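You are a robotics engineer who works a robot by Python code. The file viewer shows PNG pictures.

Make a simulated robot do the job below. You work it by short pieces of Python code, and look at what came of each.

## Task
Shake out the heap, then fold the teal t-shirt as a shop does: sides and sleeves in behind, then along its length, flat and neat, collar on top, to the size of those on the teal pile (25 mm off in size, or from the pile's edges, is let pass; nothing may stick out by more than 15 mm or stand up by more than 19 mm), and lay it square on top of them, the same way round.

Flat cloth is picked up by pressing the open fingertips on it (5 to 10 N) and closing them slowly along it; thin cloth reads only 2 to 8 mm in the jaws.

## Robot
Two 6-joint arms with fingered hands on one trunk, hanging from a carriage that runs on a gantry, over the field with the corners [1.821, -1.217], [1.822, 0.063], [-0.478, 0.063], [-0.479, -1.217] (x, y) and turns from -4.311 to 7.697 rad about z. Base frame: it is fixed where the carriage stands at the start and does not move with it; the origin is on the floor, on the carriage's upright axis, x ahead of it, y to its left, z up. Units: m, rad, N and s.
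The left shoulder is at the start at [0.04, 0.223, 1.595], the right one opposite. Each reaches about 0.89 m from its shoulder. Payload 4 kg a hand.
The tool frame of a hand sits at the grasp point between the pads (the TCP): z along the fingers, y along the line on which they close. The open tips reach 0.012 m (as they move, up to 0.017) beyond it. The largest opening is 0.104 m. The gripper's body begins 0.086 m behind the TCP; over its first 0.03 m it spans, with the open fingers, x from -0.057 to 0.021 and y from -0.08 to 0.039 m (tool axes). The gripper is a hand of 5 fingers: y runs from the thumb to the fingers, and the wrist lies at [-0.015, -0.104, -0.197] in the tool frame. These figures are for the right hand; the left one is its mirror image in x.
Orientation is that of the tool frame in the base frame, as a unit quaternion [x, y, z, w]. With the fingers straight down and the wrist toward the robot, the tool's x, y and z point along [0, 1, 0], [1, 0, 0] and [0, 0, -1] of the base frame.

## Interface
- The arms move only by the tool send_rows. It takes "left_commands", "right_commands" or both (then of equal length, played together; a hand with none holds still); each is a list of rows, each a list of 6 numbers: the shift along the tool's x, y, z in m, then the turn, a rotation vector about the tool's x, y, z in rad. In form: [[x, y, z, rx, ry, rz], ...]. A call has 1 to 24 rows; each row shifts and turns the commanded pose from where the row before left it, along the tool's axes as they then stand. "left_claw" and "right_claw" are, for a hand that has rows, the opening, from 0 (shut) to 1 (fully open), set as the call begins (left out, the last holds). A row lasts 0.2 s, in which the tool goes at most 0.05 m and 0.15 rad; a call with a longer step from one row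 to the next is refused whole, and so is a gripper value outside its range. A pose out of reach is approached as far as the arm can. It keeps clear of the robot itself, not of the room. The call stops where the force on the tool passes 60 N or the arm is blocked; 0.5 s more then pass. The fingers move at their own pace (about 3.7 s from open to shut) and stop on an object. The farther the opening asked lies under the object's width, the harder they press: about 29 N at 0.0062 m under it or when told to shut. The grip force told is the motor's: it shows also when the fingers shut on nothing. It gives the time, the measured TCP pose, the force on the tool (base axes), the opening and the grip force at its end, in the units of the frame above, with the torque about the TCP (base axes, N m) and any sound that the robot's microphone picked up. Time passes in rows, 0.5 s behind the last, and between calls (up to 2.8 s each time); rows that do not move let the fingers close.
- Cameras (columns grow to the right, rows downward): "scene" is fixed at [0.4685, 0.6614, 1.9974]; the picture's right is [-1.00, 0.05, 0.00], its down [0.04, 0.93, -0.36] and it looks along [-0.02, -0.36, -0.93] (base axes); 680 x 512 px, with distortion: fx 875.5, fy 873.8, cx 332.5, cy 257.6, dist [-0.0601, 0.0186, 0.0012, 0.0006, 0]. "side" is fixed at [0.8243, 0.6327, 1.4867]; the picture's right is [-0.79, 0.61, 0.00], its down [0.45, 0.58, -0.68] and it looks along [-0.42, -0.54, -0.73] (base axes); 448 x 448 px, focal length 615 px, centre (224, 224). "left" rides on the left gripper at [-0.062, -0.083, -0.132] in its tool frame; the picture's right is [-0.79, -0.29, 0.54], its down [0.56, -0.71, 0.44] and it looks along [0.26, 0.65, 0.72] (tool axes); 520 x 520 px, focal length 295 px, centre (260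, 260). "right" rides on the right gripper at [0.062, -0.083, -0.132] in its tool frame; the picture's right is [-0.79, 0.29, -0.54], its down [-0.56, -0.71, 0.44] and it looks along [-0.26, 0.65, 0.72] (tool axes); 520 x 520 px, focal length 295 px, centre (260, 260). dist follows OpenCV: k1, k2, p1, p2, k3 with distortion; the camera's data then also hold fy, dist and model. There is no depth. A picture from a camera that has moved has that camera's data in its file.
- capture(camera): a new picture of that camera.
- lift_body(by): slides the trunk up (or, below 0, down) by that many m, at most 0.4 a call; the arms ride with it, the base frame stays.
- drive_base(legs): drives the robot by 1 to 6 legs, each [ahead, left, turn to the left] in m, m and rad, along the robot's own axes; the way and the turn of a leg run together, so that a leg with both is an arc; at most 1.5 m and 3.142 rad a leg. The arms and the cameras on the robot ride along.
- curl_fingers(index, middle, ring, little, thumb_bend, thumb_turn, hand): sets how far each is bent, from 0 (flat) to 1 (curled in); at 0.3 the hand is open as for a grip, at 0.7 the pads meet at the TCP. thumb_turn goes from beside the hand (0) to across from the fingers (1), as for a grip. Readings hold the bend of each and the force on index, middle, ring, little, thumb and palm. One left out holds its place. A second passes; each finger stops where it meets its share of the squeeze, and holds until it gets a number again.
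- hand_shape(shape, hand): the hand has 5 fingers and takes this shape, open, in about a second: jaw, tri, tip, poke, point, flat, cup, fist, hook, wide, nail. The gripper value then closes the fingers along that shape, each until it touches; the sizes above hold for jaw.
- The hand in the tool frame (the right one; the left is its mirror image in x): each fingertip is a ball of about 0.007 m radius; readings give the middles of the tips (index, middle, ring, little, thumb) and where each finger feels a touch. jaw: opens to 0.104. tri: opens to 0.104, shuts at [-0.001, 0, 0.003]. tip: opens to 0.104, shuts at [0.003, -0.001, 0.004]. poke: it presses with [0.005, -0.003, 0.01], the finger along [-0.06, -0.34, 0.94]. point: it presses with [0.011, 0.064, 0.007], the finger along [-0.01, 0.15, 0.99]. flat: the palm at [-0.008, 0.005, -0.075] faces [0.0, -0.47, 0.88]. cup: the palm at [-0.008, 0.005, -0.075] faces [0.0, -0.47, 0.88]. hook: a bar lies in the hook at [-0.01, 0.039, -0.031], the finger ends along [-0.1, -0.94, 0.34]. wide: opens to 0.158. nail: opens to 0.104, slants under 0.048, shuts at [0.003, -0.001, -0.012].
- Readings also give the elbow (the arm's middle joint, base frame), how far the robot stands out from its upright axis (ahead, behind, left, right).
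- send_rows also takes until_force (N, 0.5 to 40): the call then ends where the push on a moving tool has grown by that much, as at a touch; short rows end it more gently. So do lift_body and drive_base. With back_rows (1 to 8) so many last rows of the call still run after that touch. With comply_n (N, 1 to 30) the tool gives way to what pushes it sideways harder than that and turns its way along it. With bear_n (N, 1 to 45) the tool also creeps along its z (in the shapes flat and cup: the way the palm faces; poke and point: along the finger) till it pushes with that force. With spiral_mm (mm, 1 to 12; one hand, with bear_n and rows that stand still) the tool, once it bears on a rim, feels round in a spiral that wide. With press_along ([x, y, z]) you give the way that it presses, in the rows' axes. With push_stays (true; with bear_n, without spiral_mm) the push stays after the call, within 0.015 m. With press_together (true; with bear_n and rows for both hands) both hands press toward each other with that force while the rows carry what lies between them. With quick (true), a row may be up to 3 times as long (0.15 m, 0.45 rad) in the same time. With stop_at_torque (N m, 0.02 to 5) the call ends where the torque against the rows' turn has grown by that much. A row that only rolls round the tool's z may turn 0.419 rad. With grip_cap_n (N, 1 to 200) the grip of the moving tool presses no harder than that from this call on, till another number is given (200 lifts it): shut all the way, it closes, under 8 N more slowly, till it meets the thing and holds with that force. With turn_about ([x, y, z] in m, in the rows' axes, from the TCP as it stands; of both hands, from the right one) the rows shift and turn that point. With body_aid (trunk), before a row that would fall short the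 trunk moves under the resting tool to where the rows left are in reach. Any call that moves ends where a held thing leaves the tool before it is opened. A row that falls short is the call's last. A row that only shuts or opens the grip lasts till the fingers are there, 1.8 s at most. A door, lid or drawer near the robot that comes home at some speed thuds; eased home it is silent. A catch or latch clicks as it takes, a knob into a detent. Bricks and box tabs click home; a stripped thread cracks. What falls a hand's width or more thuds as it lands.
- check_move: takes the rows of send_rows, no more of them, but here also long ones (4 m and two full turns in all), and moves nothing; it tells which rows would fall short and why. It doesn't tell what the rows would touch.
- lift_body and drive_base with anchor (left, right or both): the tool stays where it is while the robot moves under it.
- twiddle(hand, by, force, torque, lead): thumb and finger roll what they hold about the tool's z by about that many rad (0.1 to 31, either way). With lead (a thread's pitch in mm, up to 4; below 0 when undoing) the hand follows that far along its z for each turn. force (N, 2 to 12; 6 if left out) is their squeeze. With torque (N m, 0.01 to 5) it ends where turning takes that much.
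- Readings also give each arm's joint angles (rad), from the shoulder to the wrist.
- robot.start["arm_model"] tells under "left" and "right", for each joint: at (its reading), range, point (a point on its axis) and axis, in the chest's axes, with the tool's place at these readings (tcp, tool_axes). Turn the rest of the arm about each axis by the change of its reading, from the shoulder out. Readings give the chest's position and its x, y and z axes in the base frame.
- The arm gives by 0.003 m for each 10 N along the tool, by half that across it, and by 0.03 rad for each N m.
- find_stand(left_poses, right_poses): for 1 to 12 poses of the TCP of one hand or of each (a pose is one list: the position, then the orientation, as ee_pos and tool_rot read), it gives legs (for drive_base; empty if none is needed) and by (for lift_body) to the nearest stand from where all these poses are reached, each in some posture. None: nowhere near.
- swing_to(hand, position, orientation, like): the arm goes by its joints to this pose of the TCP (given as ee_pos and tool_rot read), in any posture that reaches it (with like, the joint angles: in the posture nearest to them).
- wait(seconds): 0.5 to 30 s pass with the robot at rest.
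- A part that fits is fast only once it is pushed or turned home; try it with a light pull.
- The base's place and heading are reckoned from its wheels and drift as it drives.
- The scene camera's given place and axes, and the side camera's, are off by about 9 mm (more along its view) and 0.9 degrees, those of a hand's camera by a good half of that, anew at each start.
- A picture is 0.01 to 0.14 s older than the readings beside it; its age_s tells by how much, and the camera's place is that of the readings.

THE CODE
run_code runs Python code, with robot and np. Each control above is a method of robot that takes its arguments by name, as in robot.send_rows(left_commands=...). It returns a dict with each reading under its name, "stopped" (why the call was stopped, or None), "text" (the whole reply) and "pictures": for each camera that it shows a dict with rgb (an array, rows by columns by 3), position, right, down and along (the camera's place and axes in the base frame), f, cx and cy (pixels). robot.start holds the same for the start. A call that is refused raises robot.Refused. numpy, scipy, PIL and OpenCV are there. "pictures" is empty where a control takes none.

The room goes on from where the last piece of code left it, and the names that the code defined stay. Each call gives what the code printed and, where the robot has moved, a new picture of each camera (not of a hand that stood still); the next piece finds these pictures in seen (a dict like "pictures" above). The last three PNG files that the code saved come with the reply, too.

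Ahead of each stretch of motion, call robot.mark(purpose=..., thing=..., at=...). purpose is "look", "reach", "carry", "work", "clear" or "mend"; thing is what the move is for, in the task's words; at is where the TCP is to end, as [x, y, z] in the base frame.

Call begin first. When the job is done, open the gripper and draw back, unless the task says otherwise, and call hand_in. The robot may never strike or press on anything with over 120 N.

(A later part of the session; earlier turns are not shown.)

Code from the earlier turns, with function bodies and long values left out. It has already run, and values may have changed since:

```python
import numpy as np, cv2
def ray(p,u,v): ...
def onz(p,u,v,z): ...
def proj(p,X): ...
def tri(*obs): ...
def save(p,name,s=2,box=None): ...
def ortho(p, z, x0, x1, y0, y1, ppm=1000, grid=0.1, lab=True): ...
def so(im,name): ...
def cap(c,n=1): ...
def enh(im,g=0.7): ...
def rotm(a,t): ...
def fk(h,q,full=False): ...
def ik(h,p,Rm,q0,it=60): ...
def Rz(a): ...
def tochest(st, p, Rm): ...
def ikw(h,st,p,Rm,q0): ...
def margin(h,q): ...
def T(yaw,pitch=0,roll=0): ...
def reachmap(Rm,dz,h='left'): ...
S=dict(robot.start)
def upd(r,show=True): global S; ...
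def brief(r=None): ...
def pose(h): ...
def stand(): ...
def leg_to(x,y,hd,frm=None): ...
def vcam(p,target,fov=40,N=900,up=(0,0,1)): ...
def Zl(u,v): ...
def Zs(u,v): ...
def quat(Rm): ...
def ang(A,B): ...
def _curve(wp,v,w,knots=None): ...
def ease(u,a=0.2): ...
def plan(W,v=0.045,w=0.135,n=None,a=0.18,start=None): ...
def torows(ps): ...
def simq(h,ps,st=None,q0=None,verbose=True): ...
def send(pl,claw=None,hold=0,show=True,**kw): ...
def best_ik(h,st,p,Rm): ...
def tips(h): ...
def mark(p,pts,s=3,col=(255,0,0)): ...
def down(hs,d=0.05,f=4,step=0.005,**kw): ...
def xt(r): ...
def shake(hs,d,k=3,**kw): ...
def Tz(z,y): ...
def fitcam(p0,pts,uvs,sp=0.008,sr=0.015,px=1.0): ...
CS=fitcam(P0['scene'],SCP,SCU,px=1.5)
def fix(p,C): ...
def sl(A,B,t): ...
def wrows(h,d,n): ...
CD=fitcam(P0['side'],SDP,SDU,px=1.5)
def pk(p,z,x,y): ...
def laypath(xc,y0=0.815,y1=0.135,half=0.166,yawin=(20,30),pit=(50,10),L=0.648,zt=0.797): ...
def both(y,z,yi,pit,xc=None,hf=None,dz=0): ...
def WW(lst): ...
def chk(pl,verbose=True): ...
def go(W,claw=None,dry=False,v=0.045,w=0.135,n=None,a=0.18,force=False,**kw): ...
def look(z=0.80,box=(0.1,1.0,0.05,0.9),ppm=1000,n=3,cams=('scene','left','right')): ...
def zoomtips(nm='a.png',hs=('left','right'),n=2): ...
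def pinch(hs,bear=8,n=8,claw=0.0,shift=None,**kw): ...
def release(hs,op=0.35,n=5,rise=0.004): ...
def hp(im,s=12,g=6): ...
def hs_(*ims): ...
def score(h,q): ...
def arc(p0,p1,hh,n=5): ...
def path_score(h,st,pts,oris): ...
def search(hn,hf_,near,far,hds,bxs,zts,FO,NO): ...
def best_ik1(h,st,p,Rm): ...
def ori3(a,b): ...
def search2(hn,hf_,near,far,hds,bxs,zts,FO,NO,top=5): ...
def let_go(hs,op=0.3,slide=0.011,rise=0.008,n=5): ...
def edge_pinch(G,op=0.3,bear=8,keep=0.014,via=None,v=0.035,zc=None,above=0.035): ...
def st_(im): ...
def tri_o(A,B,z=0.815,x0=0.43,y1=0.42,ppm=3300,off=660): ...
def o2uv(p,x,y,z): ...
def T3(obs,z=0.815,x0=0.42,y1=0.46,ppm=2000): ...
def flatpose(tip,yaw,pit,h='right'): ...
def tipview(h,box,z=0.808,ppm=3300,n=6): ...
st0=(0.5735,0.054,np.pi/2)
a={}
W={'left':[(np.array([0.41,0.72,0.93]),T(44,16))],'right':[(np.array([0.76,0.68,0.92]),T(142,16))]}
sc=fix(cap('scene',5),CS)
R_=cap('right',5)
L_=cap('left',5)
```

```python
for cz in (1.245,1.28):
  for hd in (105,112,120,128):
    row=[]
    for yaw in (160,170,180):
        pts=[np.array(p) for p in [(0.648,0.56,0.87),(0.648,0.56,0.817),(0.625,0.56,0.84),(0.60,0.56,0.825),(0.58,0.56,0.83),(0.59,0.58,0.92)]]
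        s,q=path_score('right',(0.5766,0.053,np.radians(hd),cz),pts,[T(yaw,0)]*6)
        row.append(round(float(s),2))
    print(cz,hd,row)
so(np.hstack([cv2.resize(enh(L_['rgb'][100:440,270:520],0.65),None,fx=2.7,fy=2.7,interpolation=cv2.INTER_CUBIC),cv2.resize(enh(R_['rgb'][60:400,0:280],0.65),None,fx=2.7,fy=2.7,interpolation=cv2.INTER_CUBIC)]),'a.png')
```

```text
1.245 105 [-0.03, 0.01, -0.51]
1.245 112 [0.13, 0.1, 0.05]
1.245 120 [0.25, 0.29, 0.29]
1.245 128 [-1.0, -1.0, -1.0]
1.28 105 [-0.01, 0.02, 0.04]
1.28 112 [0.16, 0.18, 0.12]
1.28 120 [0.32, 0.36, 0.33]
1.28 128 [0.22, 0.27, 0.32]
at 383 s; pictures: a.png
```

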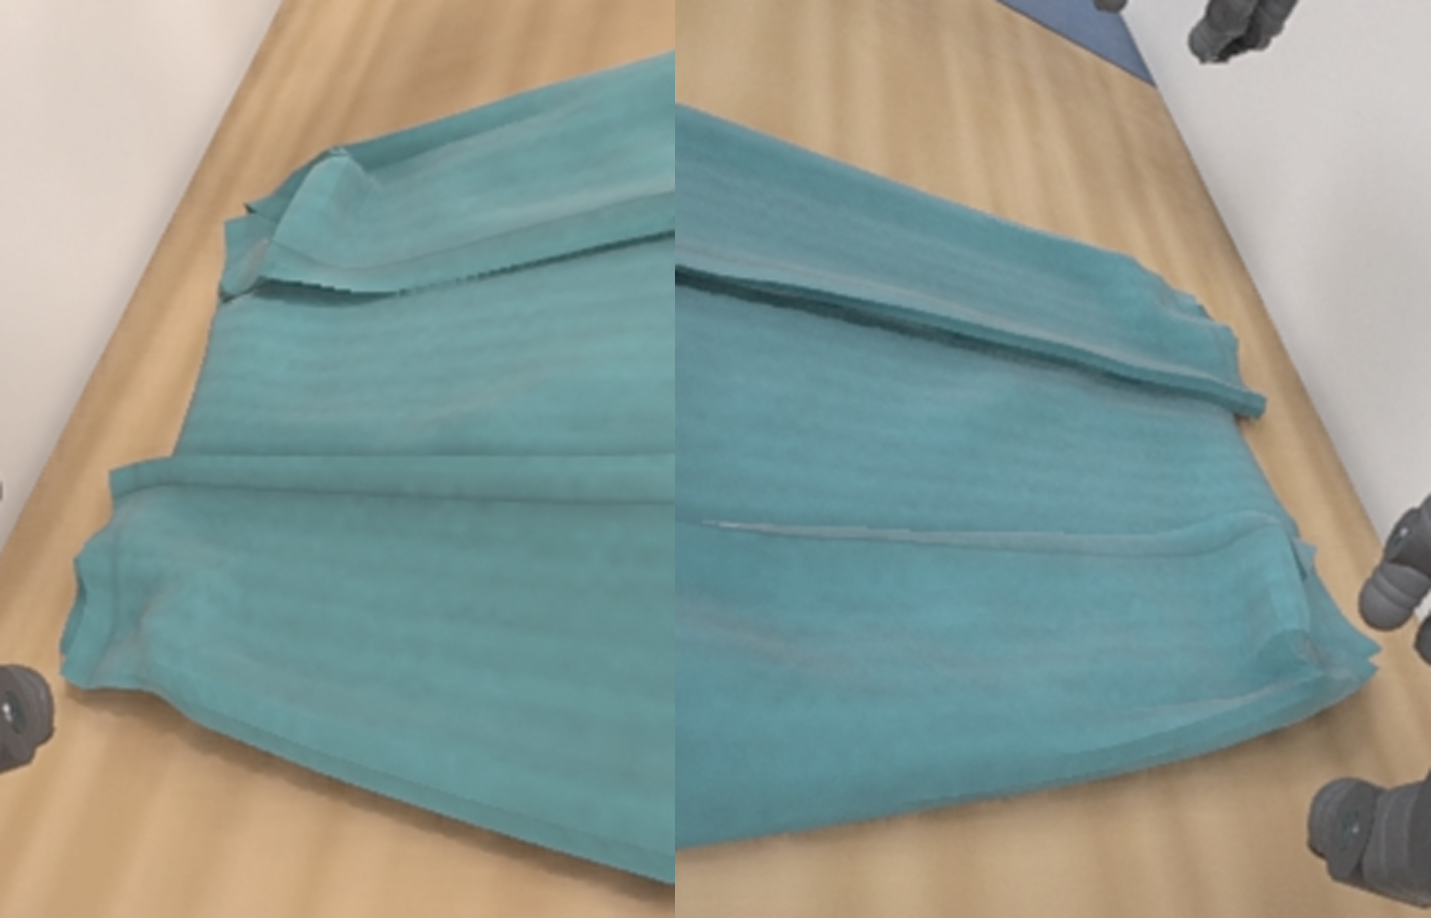

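```python
robot.mark(purpose='reach',thing='inner edge of the right flap of the teal t-shirt',at=[0.645,0.56,0.817])
upd(robot.drive_base(legs=[[0,0,float(np.radians(29))]]),False)
go({'right':[(np.array([0.58,0.60,0.90]),T(175,6)),(np.array([0.645,0.56,0.855]),T(178,0))]},claw={'right':0.3},v=0.045,a=0.25)
so(tipview('right',(0.50,0.76,0.44,0.70),z=0.81),'a.png')
```

```text
right rows 8 err 0.0002 margin 0.39 maxdq 0.13 q_end [-0.03  0.66  0.    2.13  1.12 -1.45 -0.62]
  >> ["right joints allow a turn about the tool's z of: [1.92, -0.698]"]
t 386.7 stopped None base [0.5779, 0.0492, 2.07] chest z 1.2457
  left [0.1096, 0.5573, 0.9299] F [-0.1, -0.3, 0.5] w 0.0354 ff 0.1 q [0.649, 0.037, 0.0, 1.459, 0.658, -1.408, -0.681]
  right [0.6442, 0.5599, 0.8548] F [0.0, -0.2, -1.2] w 0.0301 ff 0.1 q [-0.031, 0.667, 0.0, 2.128, 1.124, -1.442, -0.62]
at 387 s; pictures: scene, right, left, side, a.png
```

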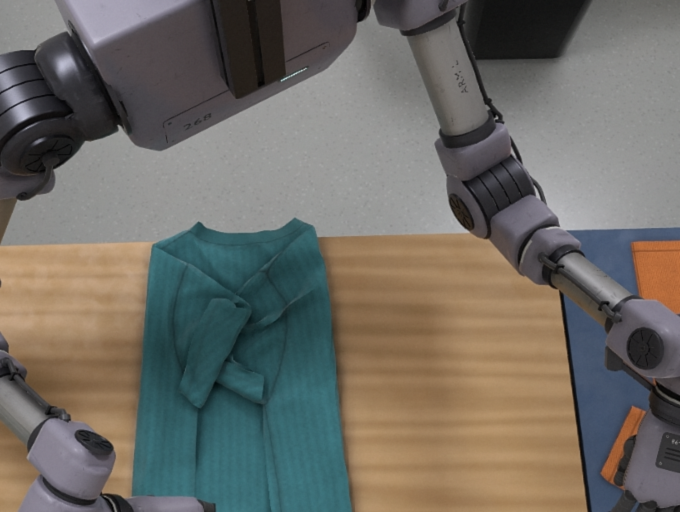

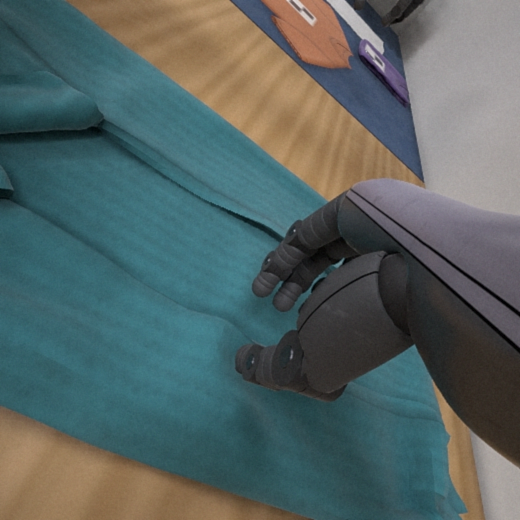

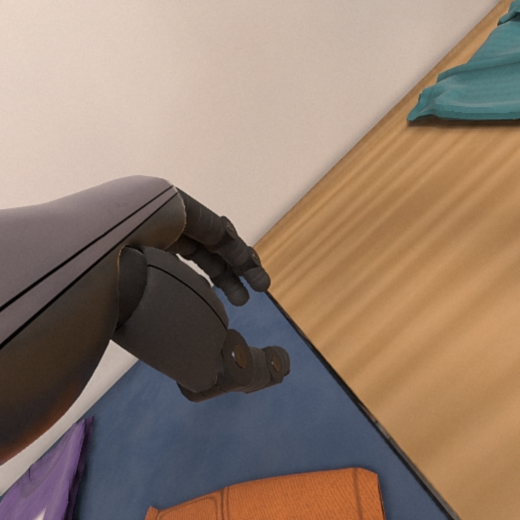

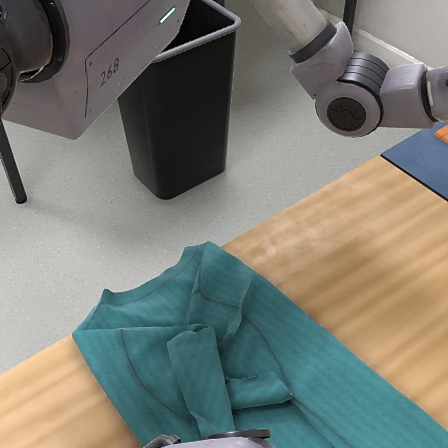

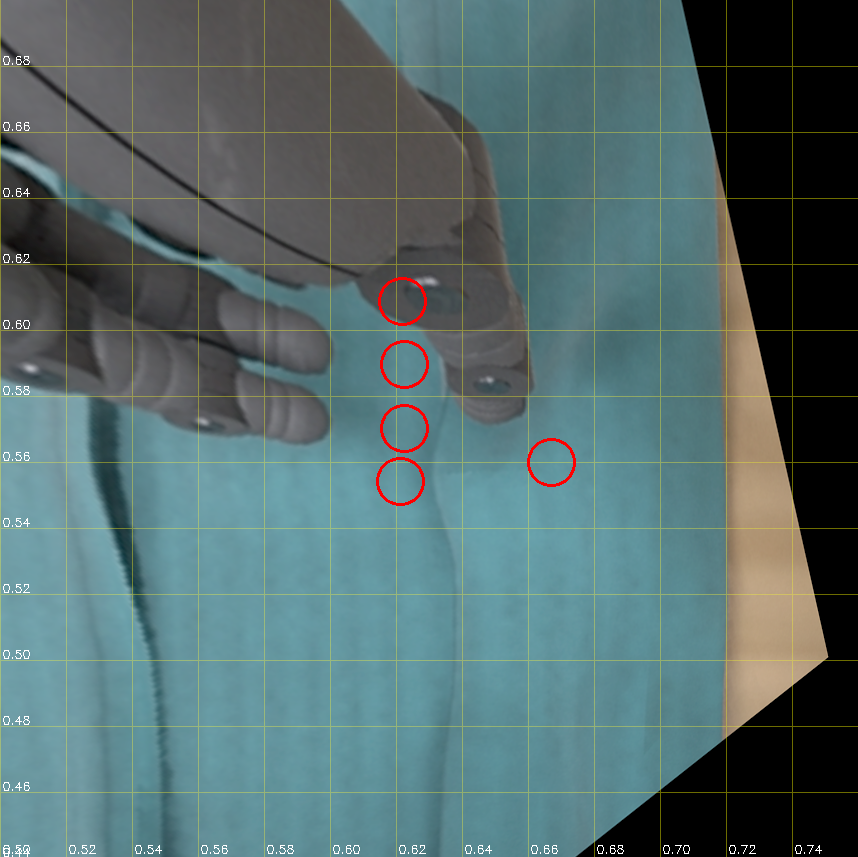

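```python
Rm=T(178,3)
go({'right':[(np.array([0.635,0.56,0.8162]),Rm)]},v=0.02,a=0.3,show=False)
print(tips('right'),S['right_finger forces'])
upd(robot.send_rows(right_commands=wrows('right',np.array([0.014,0,0]),5)+[[0.]*6]*2,right_claw=0.0))
f=np.array(S['right_fingertips']);print(f[[0,1,4],1],S['right_finger forces'],tips('right')[[0,1,4]])
zoomtips('a.png',('right',))
```

```text
right rows 2 err 0.0000 margin 0.39 maxdq 0.06 q_end [-0.05  0.58  0.    2.04  1.09 -1.39 -0.74]
[[0.6131 0.554  0.8144]
 [0.6143 0.5699 0.8137]
 [0.6142 0.5896 0.8176]
 [0.6142 0.6086 0.8302]
 [0.6586 0.5598 0.8126]] [0.0, 0.0, 0.0, 0.0, 0.0, 0.0]
t 389.5 stopped None base [0.5779, 0.0492, 2.07] chest z 1.2457
  left [0.1097, 0.5575, 0.9299] F [-0.4, -0.4, 0.4] w 0.0354 ff 0.0 q [0.649, 0.037, 0.0, 1.459, 0.658, -1.408, -0.681]
  right [0.6498, 0.5596, 0.8169] F [0.2, -0.4, 0.3] w 0.0 ff 29.6 q [-0.086, 0.648, 0.0, 2.046, 1.14, -1.342, -0.73]
[ 0.006   0.0036 -0.0072] [0.0, 0.0, 0.0, 0.0, 0.1, 0.1] [[0.6434 0.5537 0.812 ]
 [0.6463 0.5696 0.811 ]
 [0.6568 0.5596 0.8122]]
at 390 s; pictures: scene, right, side, a.png
```

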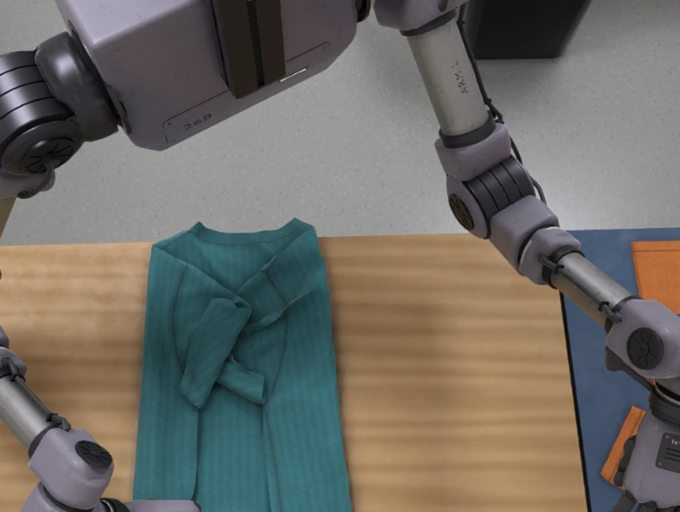

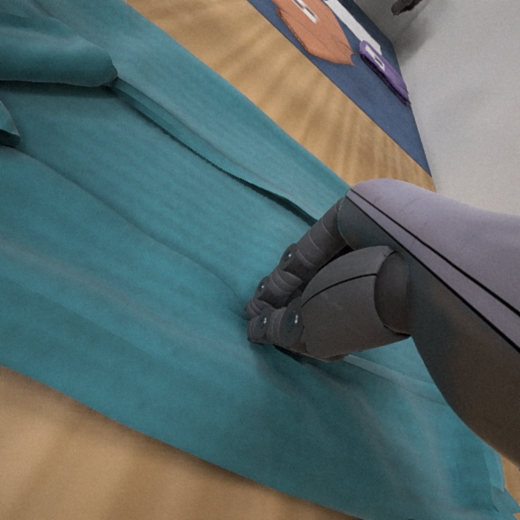

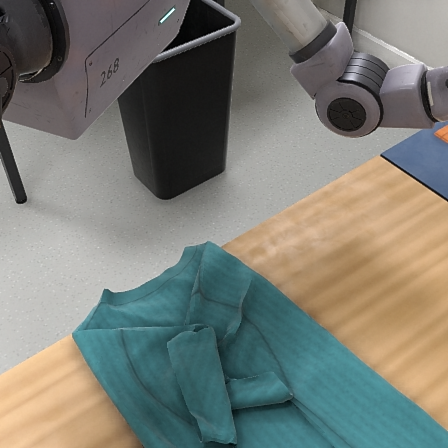

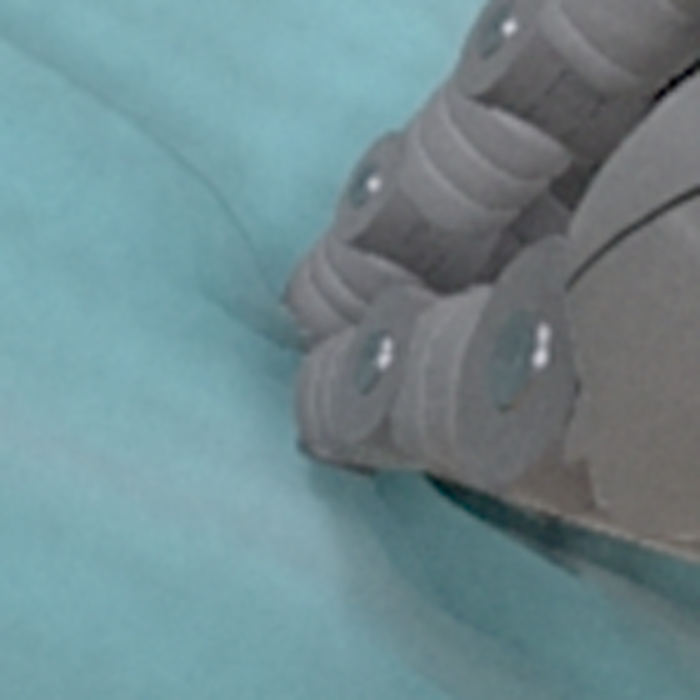

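```python
robot.mark(purpose='work',thing='draw the right flap of the teal t-shirt in',at=[0.602,0.56,0.824])
go({'right':[(np.array([0.638,0.56,0.836]),T(178,0)),(np.array([0.607,0.56,0.830]),T(178,-8))]},v=0.015,a=0.25)
f=np.array(S['right_fingertips']);print(f[[0,1,4],1])
sc=fix(cap('scene',5),CS);R_=cap('right',5)
so(np.hstack([enh(ortho(c,0.812,0.40,0.78,0.08,0.86,1200,grid=0.05),0.7) for c in (sc,R_)]),'a.png')
```

```text
right rows 5 err 0.0000 margin 0.23 maxdq 0.15 q_end [ 0.12  0.28  0.    2.03  0.73 -1.78 -0.74]
  >> ["right joints allow a turn about the tool's z of: [1.222, -0.349]"]
t 391.7 stopped None base [0.5779, 0.0492, 2.07] chest z 1.2457
  left [0.1096, 0.5575, 0.93] F [-0.7, -0.2, 0.6] w 0.0354 ff 0.0 q [0.649, 0.035, 0.0, 1.459, 0.656, -1.408, -0.681]
  right [0.6067, 0.5606, 0.829] F [0.4, -0.3, -0.8] w 0.0 ff 28.5 q [0.119, 0.284, 0.0, 2.026, 0.73, -1.773, -0.738]
[ 0.0045  0.0056 -0.0037]
at 392 s; pictures: scene, right, side, a.png
```

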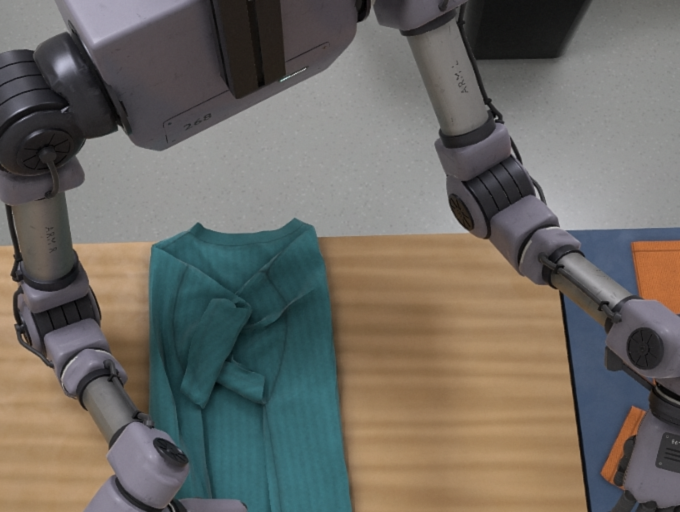

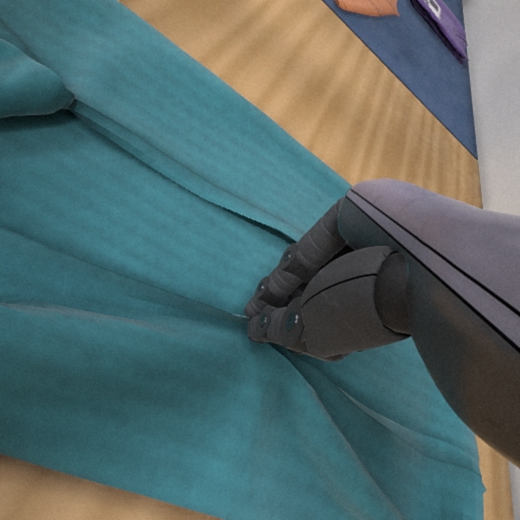

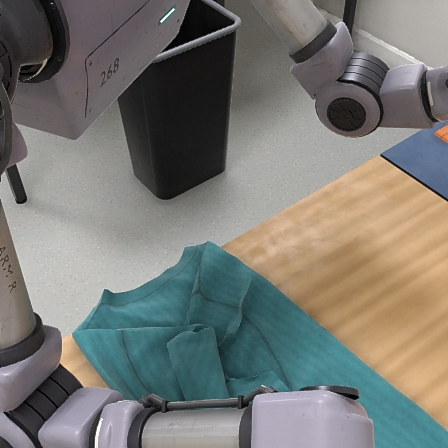

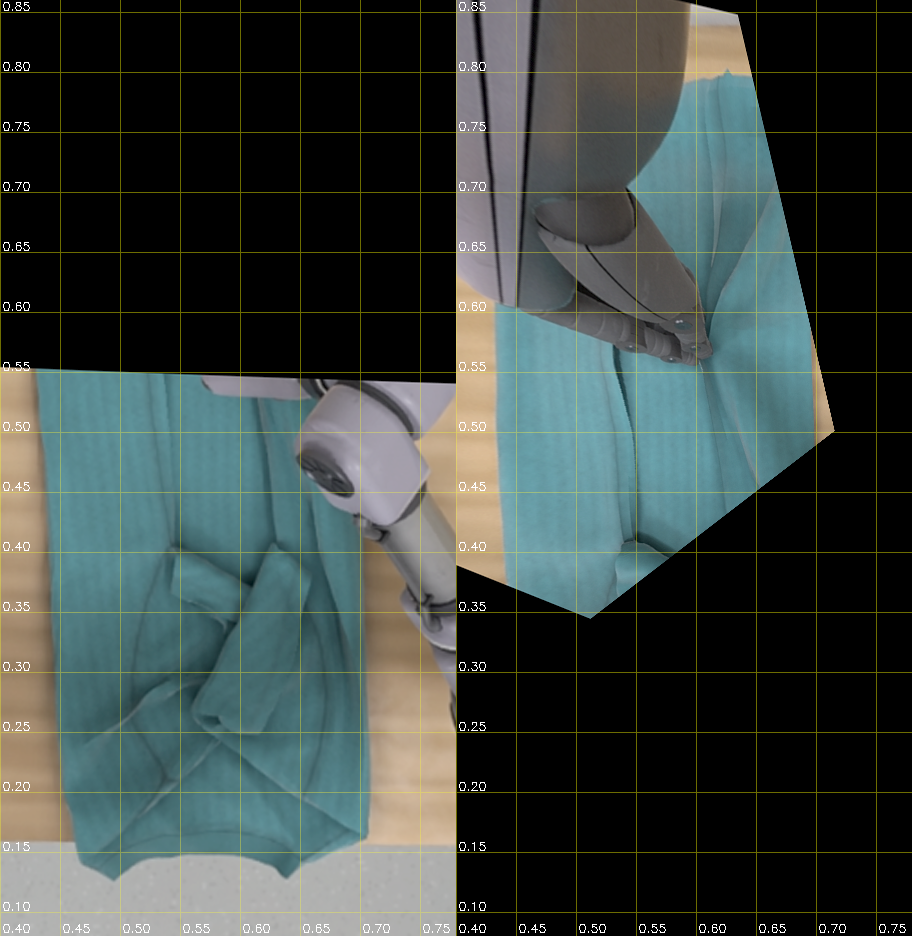

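```python
p,Rm=pose('right')
upd(robot.send_rows(right_commands=wrows('right',np.array([0.601,0.56,0.821])-p,1)),False)
robot.mark(purpose='clear',thing='right flap of the teal t-shirt',at=[0.60,0.62,0.93])
upd(robot.send_rows(right_commands=wrows('right',np.array([-0.008,0,0.002]),3)+wrows('right',np.array([-0.016,0,0.004]),2),right_claw=0.26),False)
p,Rm=pose('right')
go({'right':[(p+[0,0.0,0.035],Rm),(np.array([0.585,0.62,0.94]),T(168,4))]},v=0.04,a=0.25,show=False)
R_=cap('right',5)
robot.mark(purpose='reach',thing='inner edge of the left flap of the teal t-shirt',at=[0.53,0.56,0.817])
upd(robot.drive_base(legs=[[0,0,float(np.radians(62)-S['robot x, y, heading'][2])]]),False)
go({'left':[(np.array([0.60,0.62,0.90]),T(8,6)),(np.array([0.535,0.565,0.855]),T(2,0))]},claw={'left':0.3},v=0.045,a=0.25)
sc=fix(cap('scene',5),CS)
so(np.hstack([enh(ortho(c,0.812,0.40,0.78,0.08,0.86,1200,grid=0.05),0.7) for c in (sc,R_,cap('right',4))]),'b.png')
so(tipview('left',(0.41,0.67,0.44,0.70),z=0.81),'a.png')
```

```text
right rows 5 err 0.0001 margin 0.12 maxdq 0.14 q_end [ 0.28  0.49  0.    2.07  1.   -1.64 -0.41]
left rows 8 err 0.0002 margin 0.35 maxdq 0.13 q_end [ 0.09  0.46  0.    2.08  0.99 -1.62 -0.67]
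  >> ["left joints allow a turn about the tool's z of: [0.524, -1.396]"]
t 400.1 stopped None base [0.5767, 0.0511, 1.091] chest z 1.2457
  left [0.5341, 0.5648, 0.8551] F [-0.5, 0.2, 0.6] w 0.031 ff 0.1 q [0.077, 0.476, 0.0, 2.082, 1.002, -1.602, -0.665]
  right [1.0544, 0.3586, 0.9401] F [0.0, -0.5, -0.8] w 0.0278 ff 0.1 q [0.279, 0.499, 0.0, 2.075, 1.004, -1.63, -0.414]
at 400 s; pictures: scene, right, left, side, b.png, a.png
```

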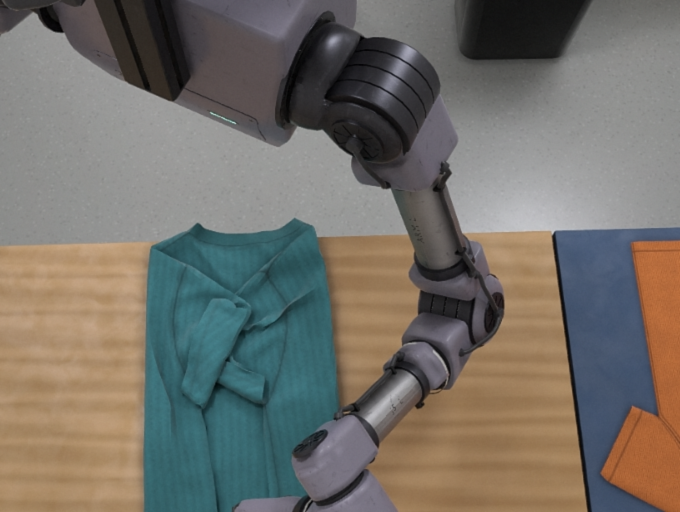

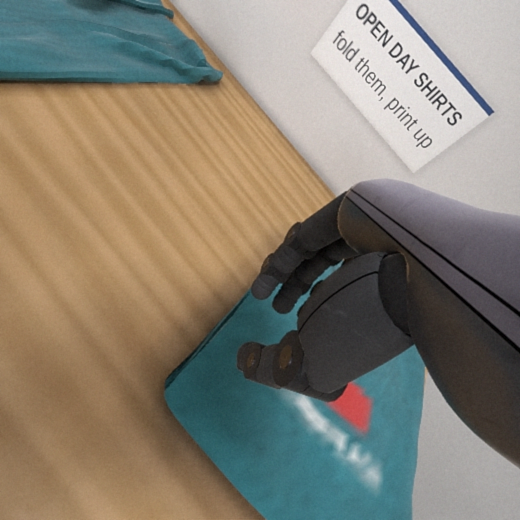

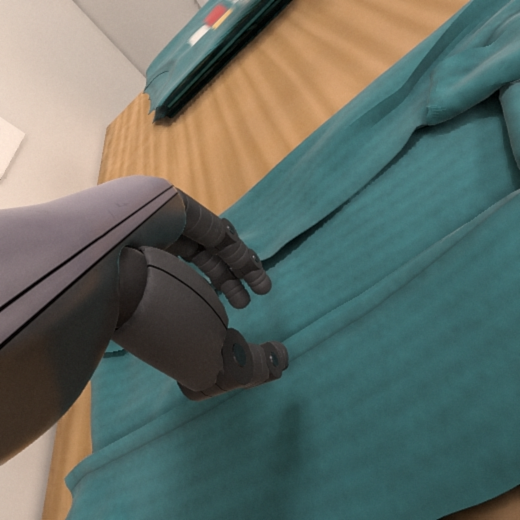

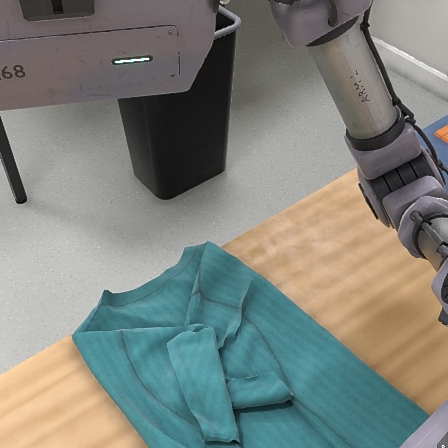

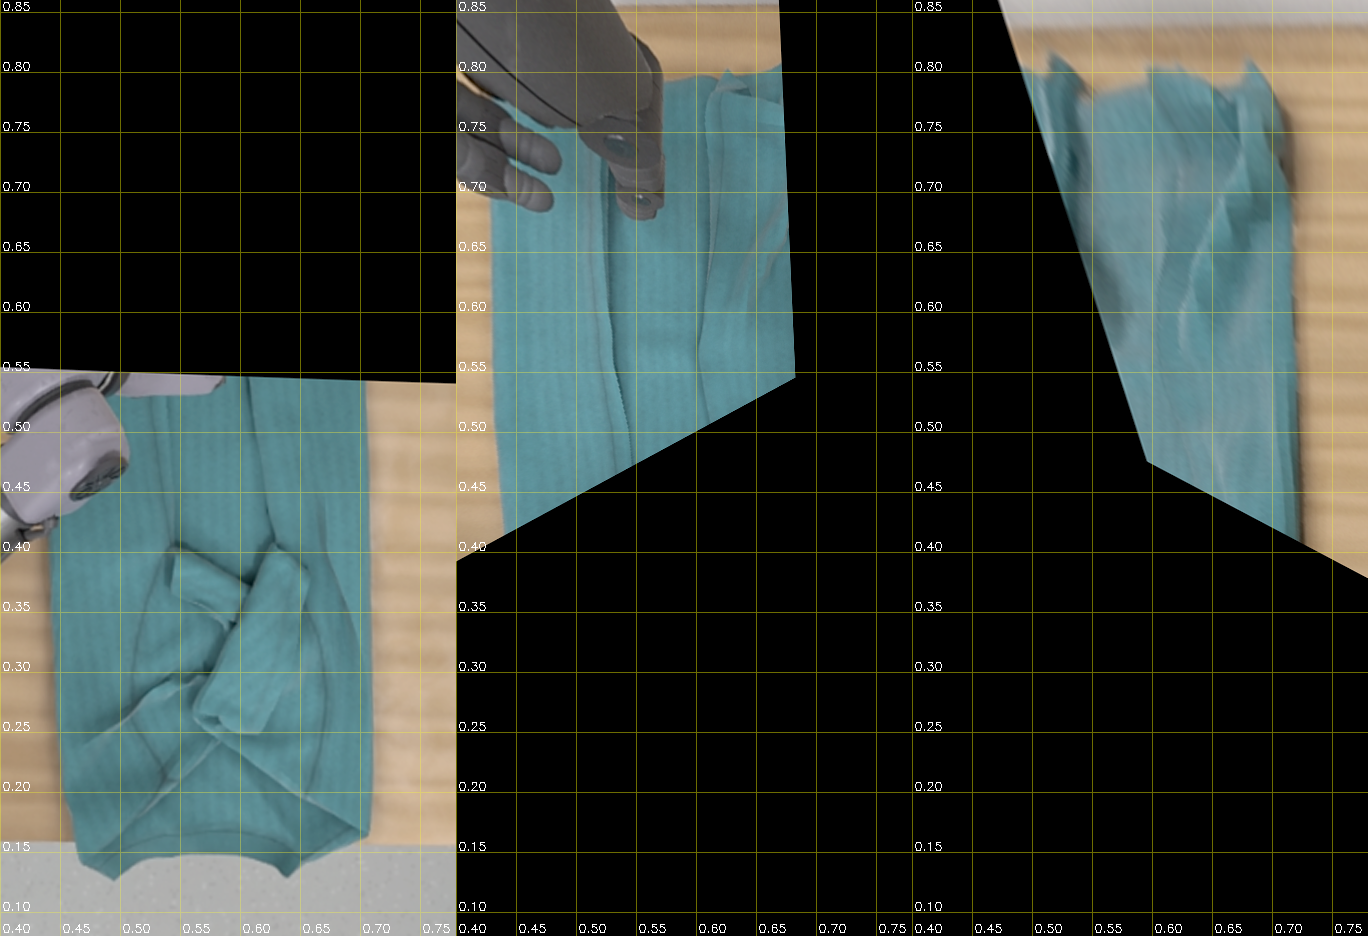

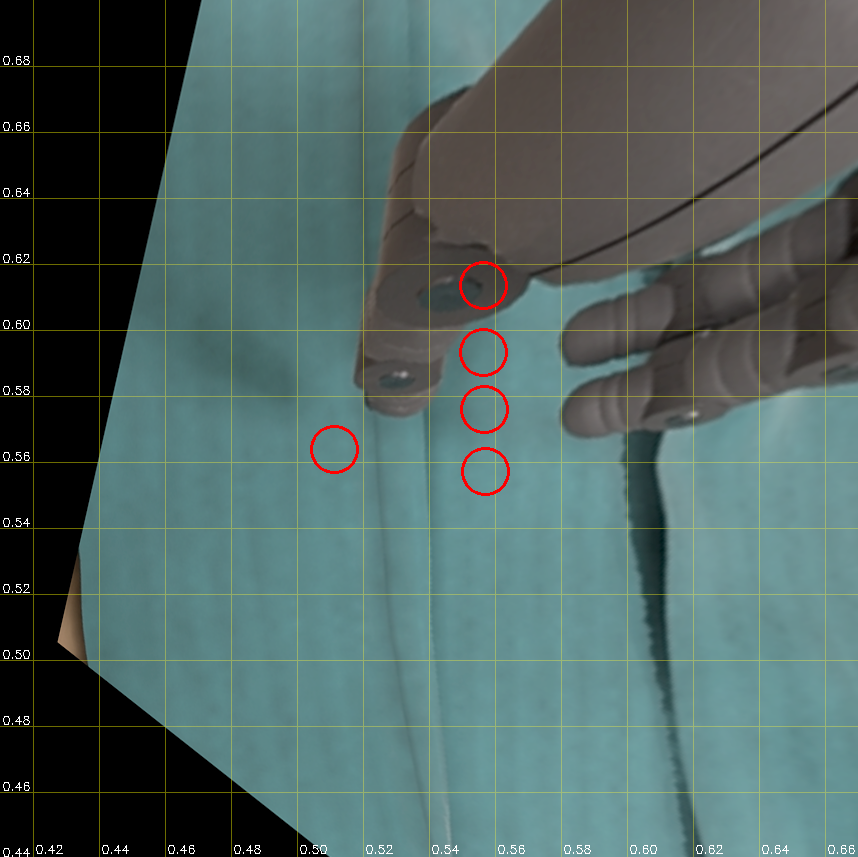

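```python
go({'left':[(np.array([0.533,0.575,0.8164]),T(2,3))]},v=0.02,a=0.3,show=False)
upd(robot.send_rows(left_commands=wrows('left',np.array([-0.013,0,0]),5)+[[0.]*6]*2,left_claw=0.0),False)
f=np.array(S['left_fingertips']);print(f[[0,1,4],1],S['left_contact_force'],pose('left')[0])
zoomtips('a.png',('left',))
if f[0,1]-f[4,1]>0.007:
    robot.mark(purpose='work',thing='draw the left flap of the teal t-shirt in',at=[0.56,0.575,0.824])
    go({'left':[(np.array([0.530,0.575,0.836]),T(2,0)),(np.array([0.557,0.575,0.828]),T(2,-8))]},v=0.015,a=0.25)
    f=np.array(S['left_fingertips']);print(f[[0,1,4],1])
sc=fix(cap('scene',5),CS);L_=cap('left',5)
so(np.hstack([enh(ortho(c,0.812,0.40,0.78,0.08,0.86,1200,grid=0.05),0.7) for c in (sc,L_)]),'b.png')
```

```text
left rows 3 err 0.0000 margin 0.40 maxdq 0.06 q_end [ 0.05  0.46  0.    1.96  1.02 -1.49 -0.78]
[ 0.0024  0.0038 -0.0068] [2.1, 10.5, 0.3] [0.5209 0.5762 0.8171]
left rows 4 err 0.0001 margin 0.20 maxdq 0.18 q_end [ 0.2   0.21  0.    1.94  0.66 -1.8  -0.8 ]
  >> ["left joints allow a turn about the tool's z of: [0.349, -1.047]"]
t 405.9 stopped None base [0.5767, 0.051, 1.091] chest z 1.2457
  left [0.5559, 0.5747, 0.8268] F [16.3, 16.4, -6.3] w 0.0 ff 28.9 q [0.187, 0.218, 0.0, 1.946, 0.674, -1.791, -0.794]
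  right [1.054, 0.3587, 0.9402] F [-0.1, -0.3, -1.0] w 0.0278 ff 0.0 q [0.279, 0.497, 0.0, 2.075, 1.002, -1.63, -0.414]
[ 0.0022  0.0038 -0.0052]
at 409 s; pictures: scene, left, side, a.png, b.png
```

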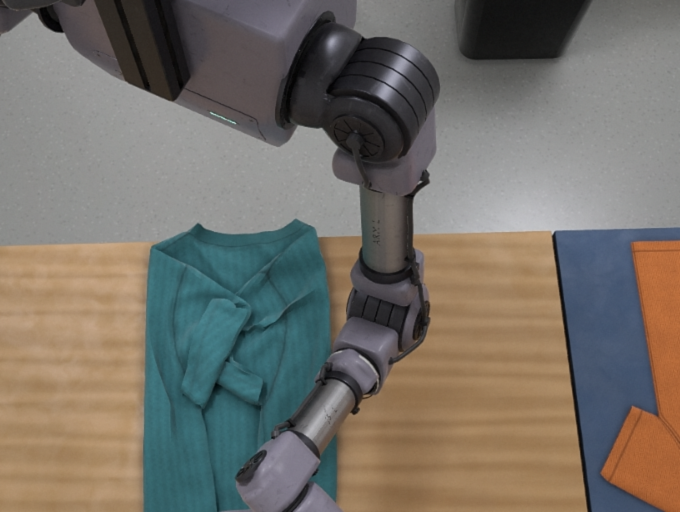

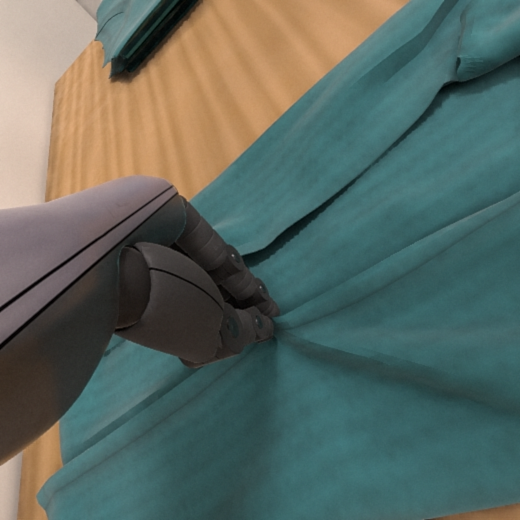

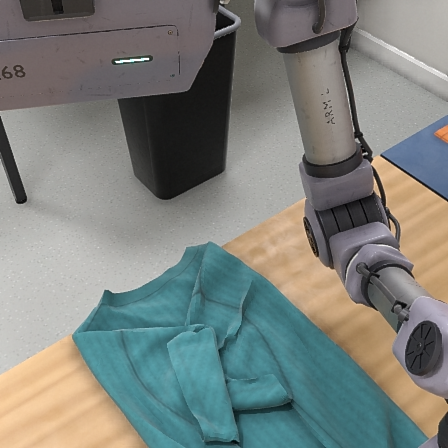

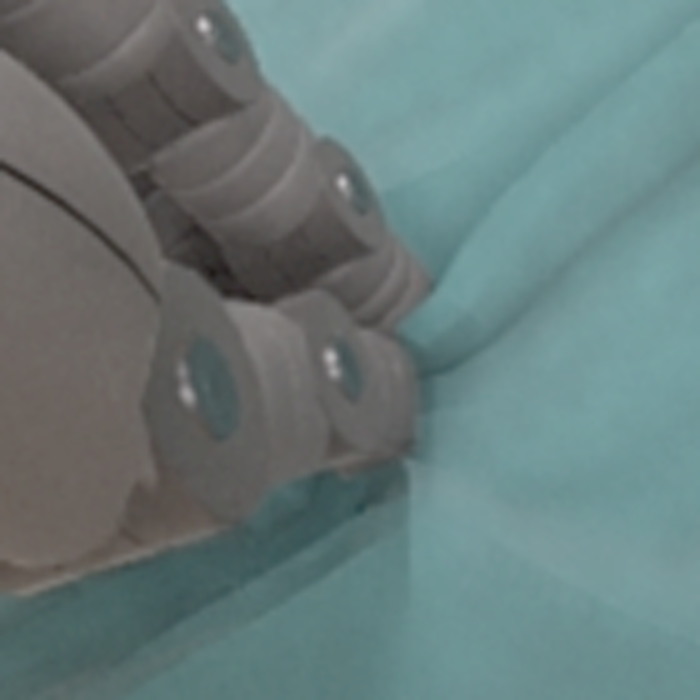

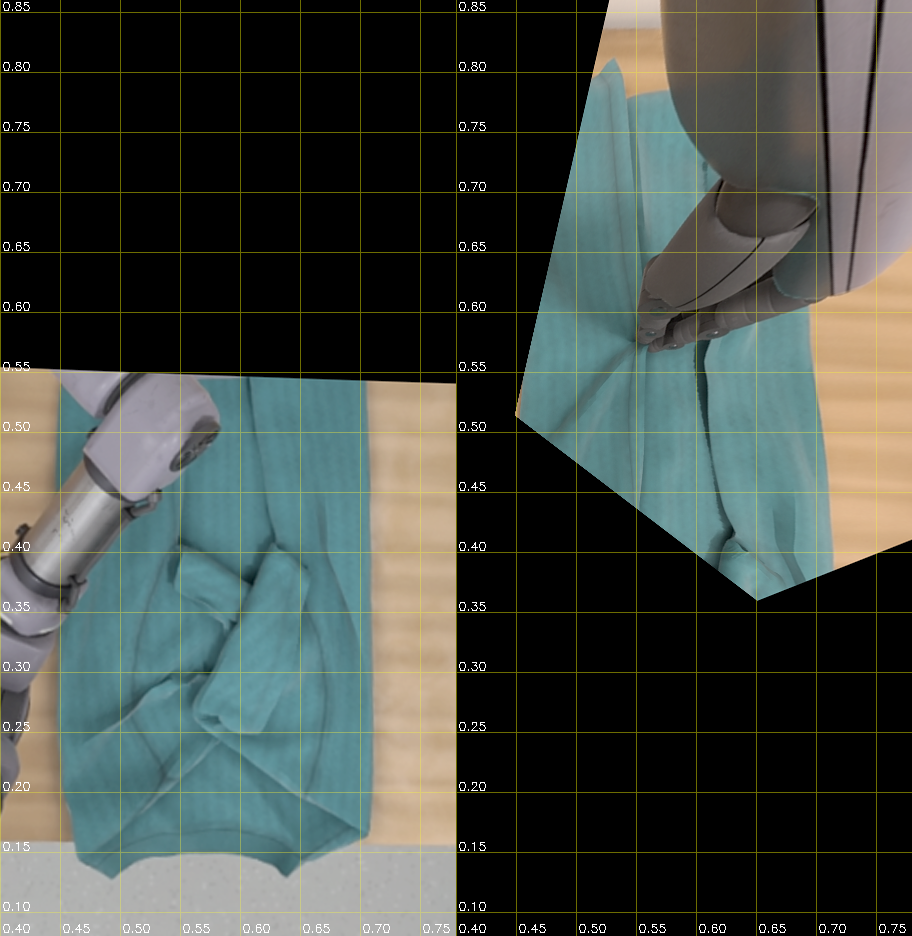

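```python
p,Rm=pose('left')
upd(robot.send_rows(left_commands=wrows('left',np.array([0.560,0.575,0.821])-p,1)),False)
robot.mark(purpose='clear',thing='left flap of the teal t-shirt',at=[0.60,0.66,0.93])
upd(robot.send_rows(left_commands=wrows('left',np.array([0.006,0,0.003]),3)+wrows('left',np.array([0.008,0,0.006]),2),left_claw=0.24),False)
p,Rm=pose('left')
go({'left':[(p+[0,0.0,0.035],Rm),(np.array([0.60,0.67,0.93]),T(14,8))]},v=0.04,a=0.25,show=False)
robot.mark(purpose='reach',thing='hem corners of the teal t-shirt',at=[0.45,0.77,0.813])
upd(robot.drive_base(legs=[leg_to(0.576,0.057,np.radians(90))]),False)
W={'left':[(np.array([0.39,0.70,0.91]),T(42,10)),(np.array([0.445,0.762,0.868]),T(42,12))],
   'right':[(np.array([0.78,0.70,0.91]),T(138,10)),(np.array([0.702,0.762,0.868]),T(138,12))]}
go(W,claw={'left':0.38,'right':0.38},v=0.045,a=0.25)
so(np.hstack([tipview('left',(0.38,0.58,0.64,0.84)),tipview('right',(0.57,0.77,0.64,0.84))]),'a.png')
sc=fix(cap('scene',5),CS)
so(enh(ortho(sc,0.812,0.38,0.82,0.08,0.56,1800,grid=0.05),0.7),'c.png')
```

```text
left rows 6 err 0.0000 margin 0.11 maxdq 0.11 q_end [ 0.43  0.34  0.    1.84  0.89 -1.6  -0.55]
left rows 8 err 0.0002 margin 0.36 maxdq 0.16 q_end [ 0.77 -0.04  0.    1.07  0.58 -1.24 -0.83]
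right rows 8 err 0.0001 margin 0.33 maxdq 0.18 q_end [ 0.79 -0.07  0.    1.04  0.57 -1.23 -0.84]
  >> ["left joints allow a turn about the tool's z of: [0.524, -2.269]", "right joints allow a turn about the tool's z of: [2.269, -0.524]"]
t 417.7 stopped None base [0.5751, 0.0569, 1.561] chest z 1.2457
  left [0.4452, 0.7614, 0.8676] F [-0.4, -0.1, 0.7] w 0.0389 ff 0.1 q [0.768, -0.044, 0.0, 1.073, 0.583, -1.237, -0.827]
  right [0.7033, 0.7625, 0.8682] F [0.3, -0.5, -1.3] w 0.0394 ff 0.1 q [0.791, -0.066, 0.0, 1.035, 0.569, -1.229, -0.838]
at 418 s; pictures: scene, right, left, side, a.png, c.png
```

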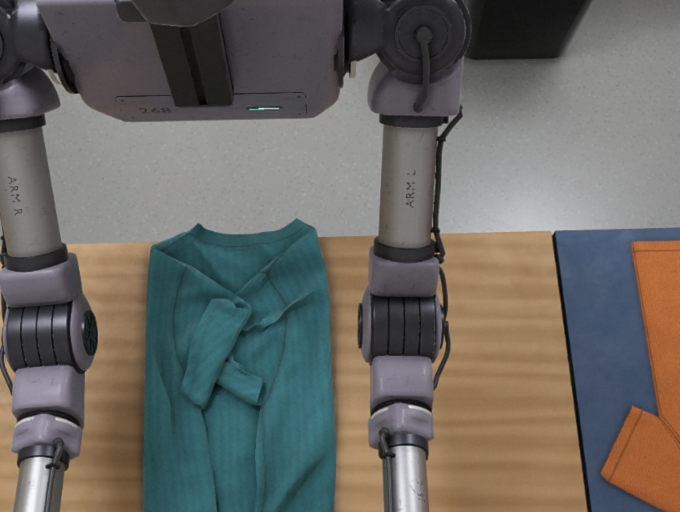

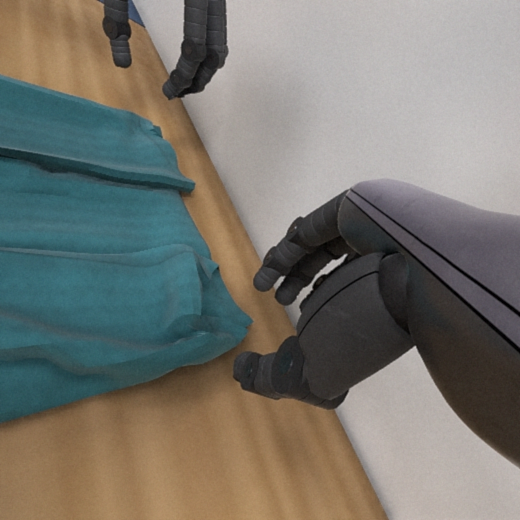

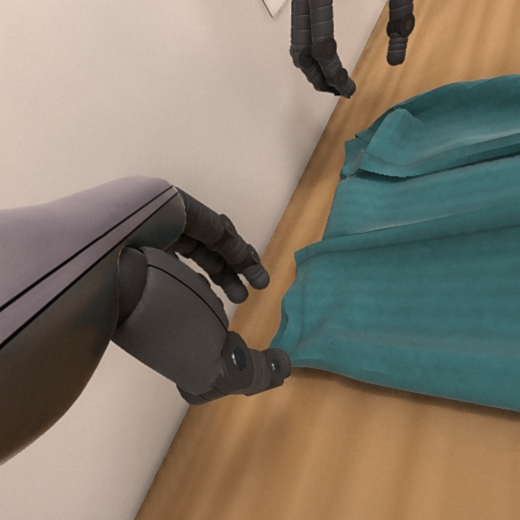

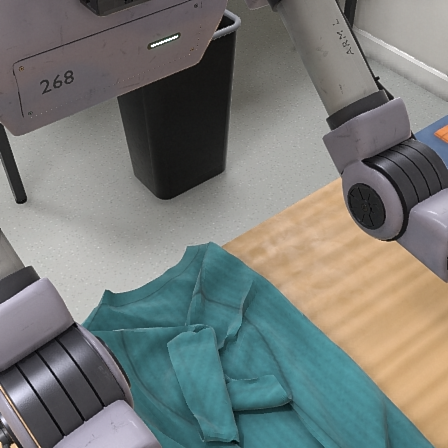

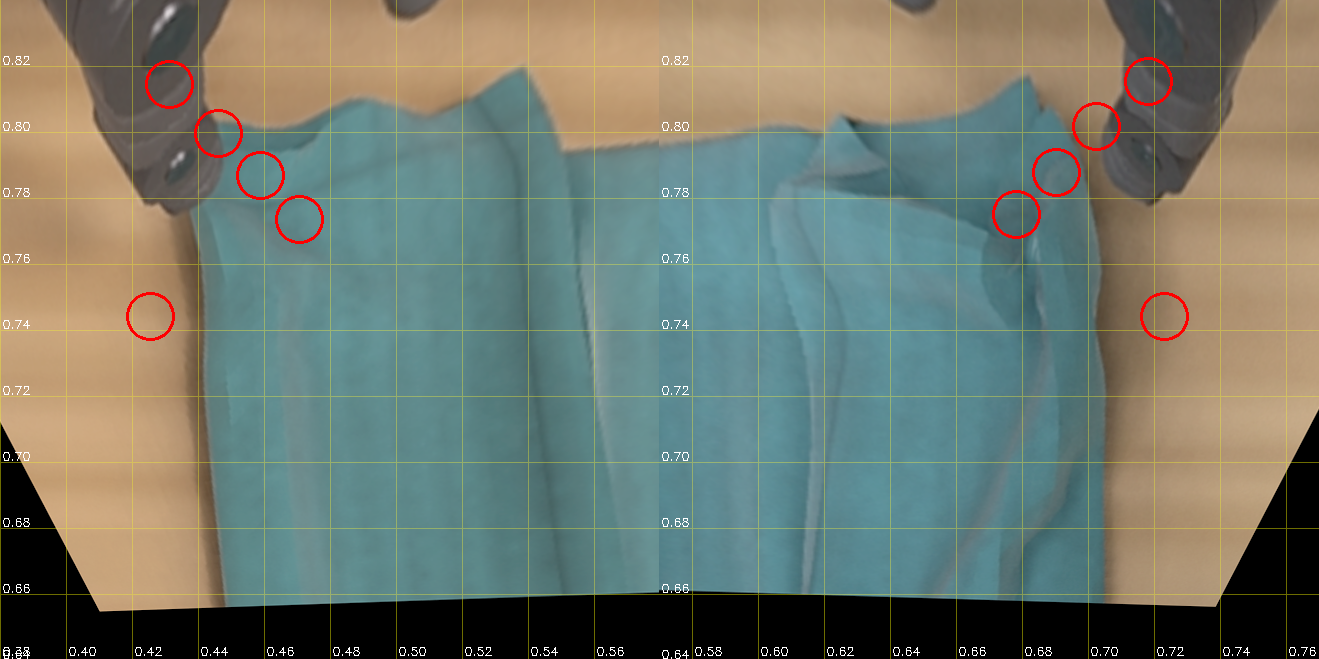

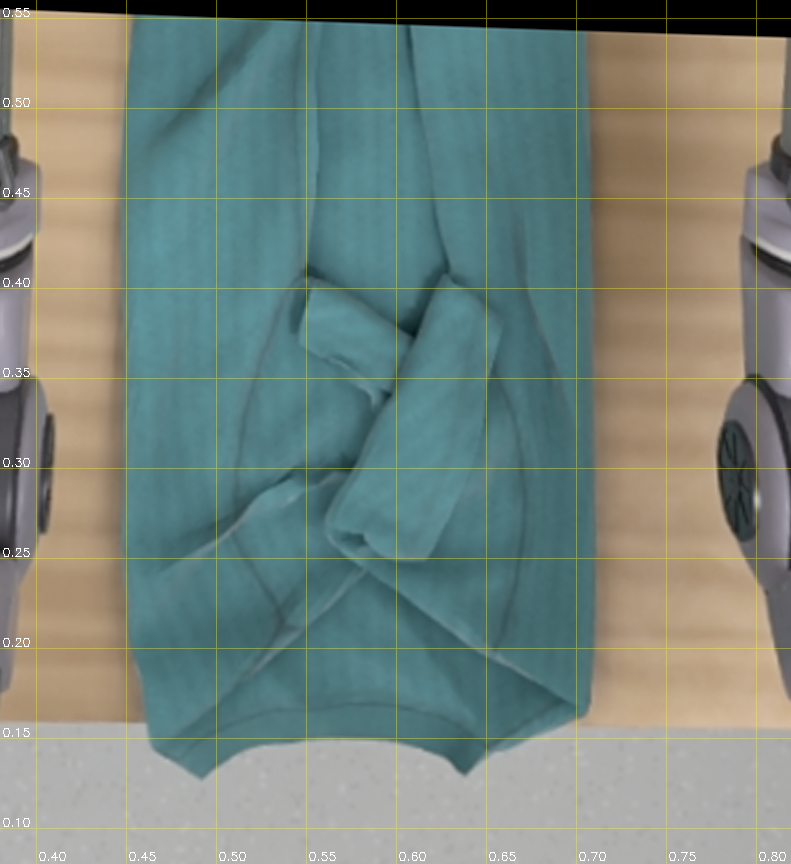

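```python
ok=edge_pinch({'left':((0.450,0.769),T(38,10)),'right':((0.693,0.770),T(142,10))},op=0.42,bear=8,keep=0.013,above=0,v=0.025)
print(ok)
zoomtips('a.png',('left','right'))
```

```text
left rows 3 err 0.0001 margin 0.36 maxdq 0.14 q_end [ 0.88 -0.04  0.    0.74  0.65 -1.12 -1.01]
right rows 3 err 0.0002 margin 0.33 maxdq 0.15 q_end [ 0.91 -0.07  0.    0.67  0.64 -1.08 -1.03]
t 420.0 stopped None base [0.5751, 0.0569, 1.561] chest z 1.246
  left [0.45, 0.7708, 0.8175] F [-1.2, -1.5, 5.6] w 0.044 ff 0.1 q [0.894, -0.038, 0.0, 0.703, 0.654, -1.103, -1.023]
  right [0.6929, 0.7705, 0.8173] F [0.7, -2.1, 3.9] w 0.0437 ff 0.1 q [0.913, -0.068, 0.0, 0.665, 0.639, -1.08, -1.038]
left ff [0.0, 0.0, 0.0, 0.1, 4.9, 0.0] tip y (i,m,t) [ 0.0291  0.0293 -0.0294] z [0.8186 0.8187 0.8104]
right ff [0.0, 0.0, 0.1, 0.0, 5.2, 0.0] tip y (i,m,t) [ 0.0273  0.0293 -0.0303] z [0.8175 0.8184 0.8087]
t 422.5 stopped None base [0.5751, 0.0569, 1.561] chest z 1.2456
  left [0.4599, 0.7802, 0.8152] F [-1.0, -1.8, 7.1] w 0.0 ff 28.7 q [0.972, -0.052, 0.0, 0.546, 0.67, -1.031, -1.07]
  right [0.6828, 0.7802, 0.8149] F [1.9, -0.8, 5.6] w 0.0 ff 29.1 q [1.007, -0.08, 0.0, 0.473, 0.667, -0.991, -1.096]
left ff [0.0, 0.1, 0.0, 0.0, 1.4, 0.0] tip y (i,m,t) [ 0.0032  0.0021 -0.0124] z [0.8122 0.8107 0.81  ]
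right ff [0.0, 0.1, 0.1, 0.0, 3.3, 0.1] tip y (i,m,t) [ 0.0022  0.0036 -0.0107] z [0.8115 0.8107 0.8085]
True
at 423 s; pictures: scene, right, left, side, a.png
```

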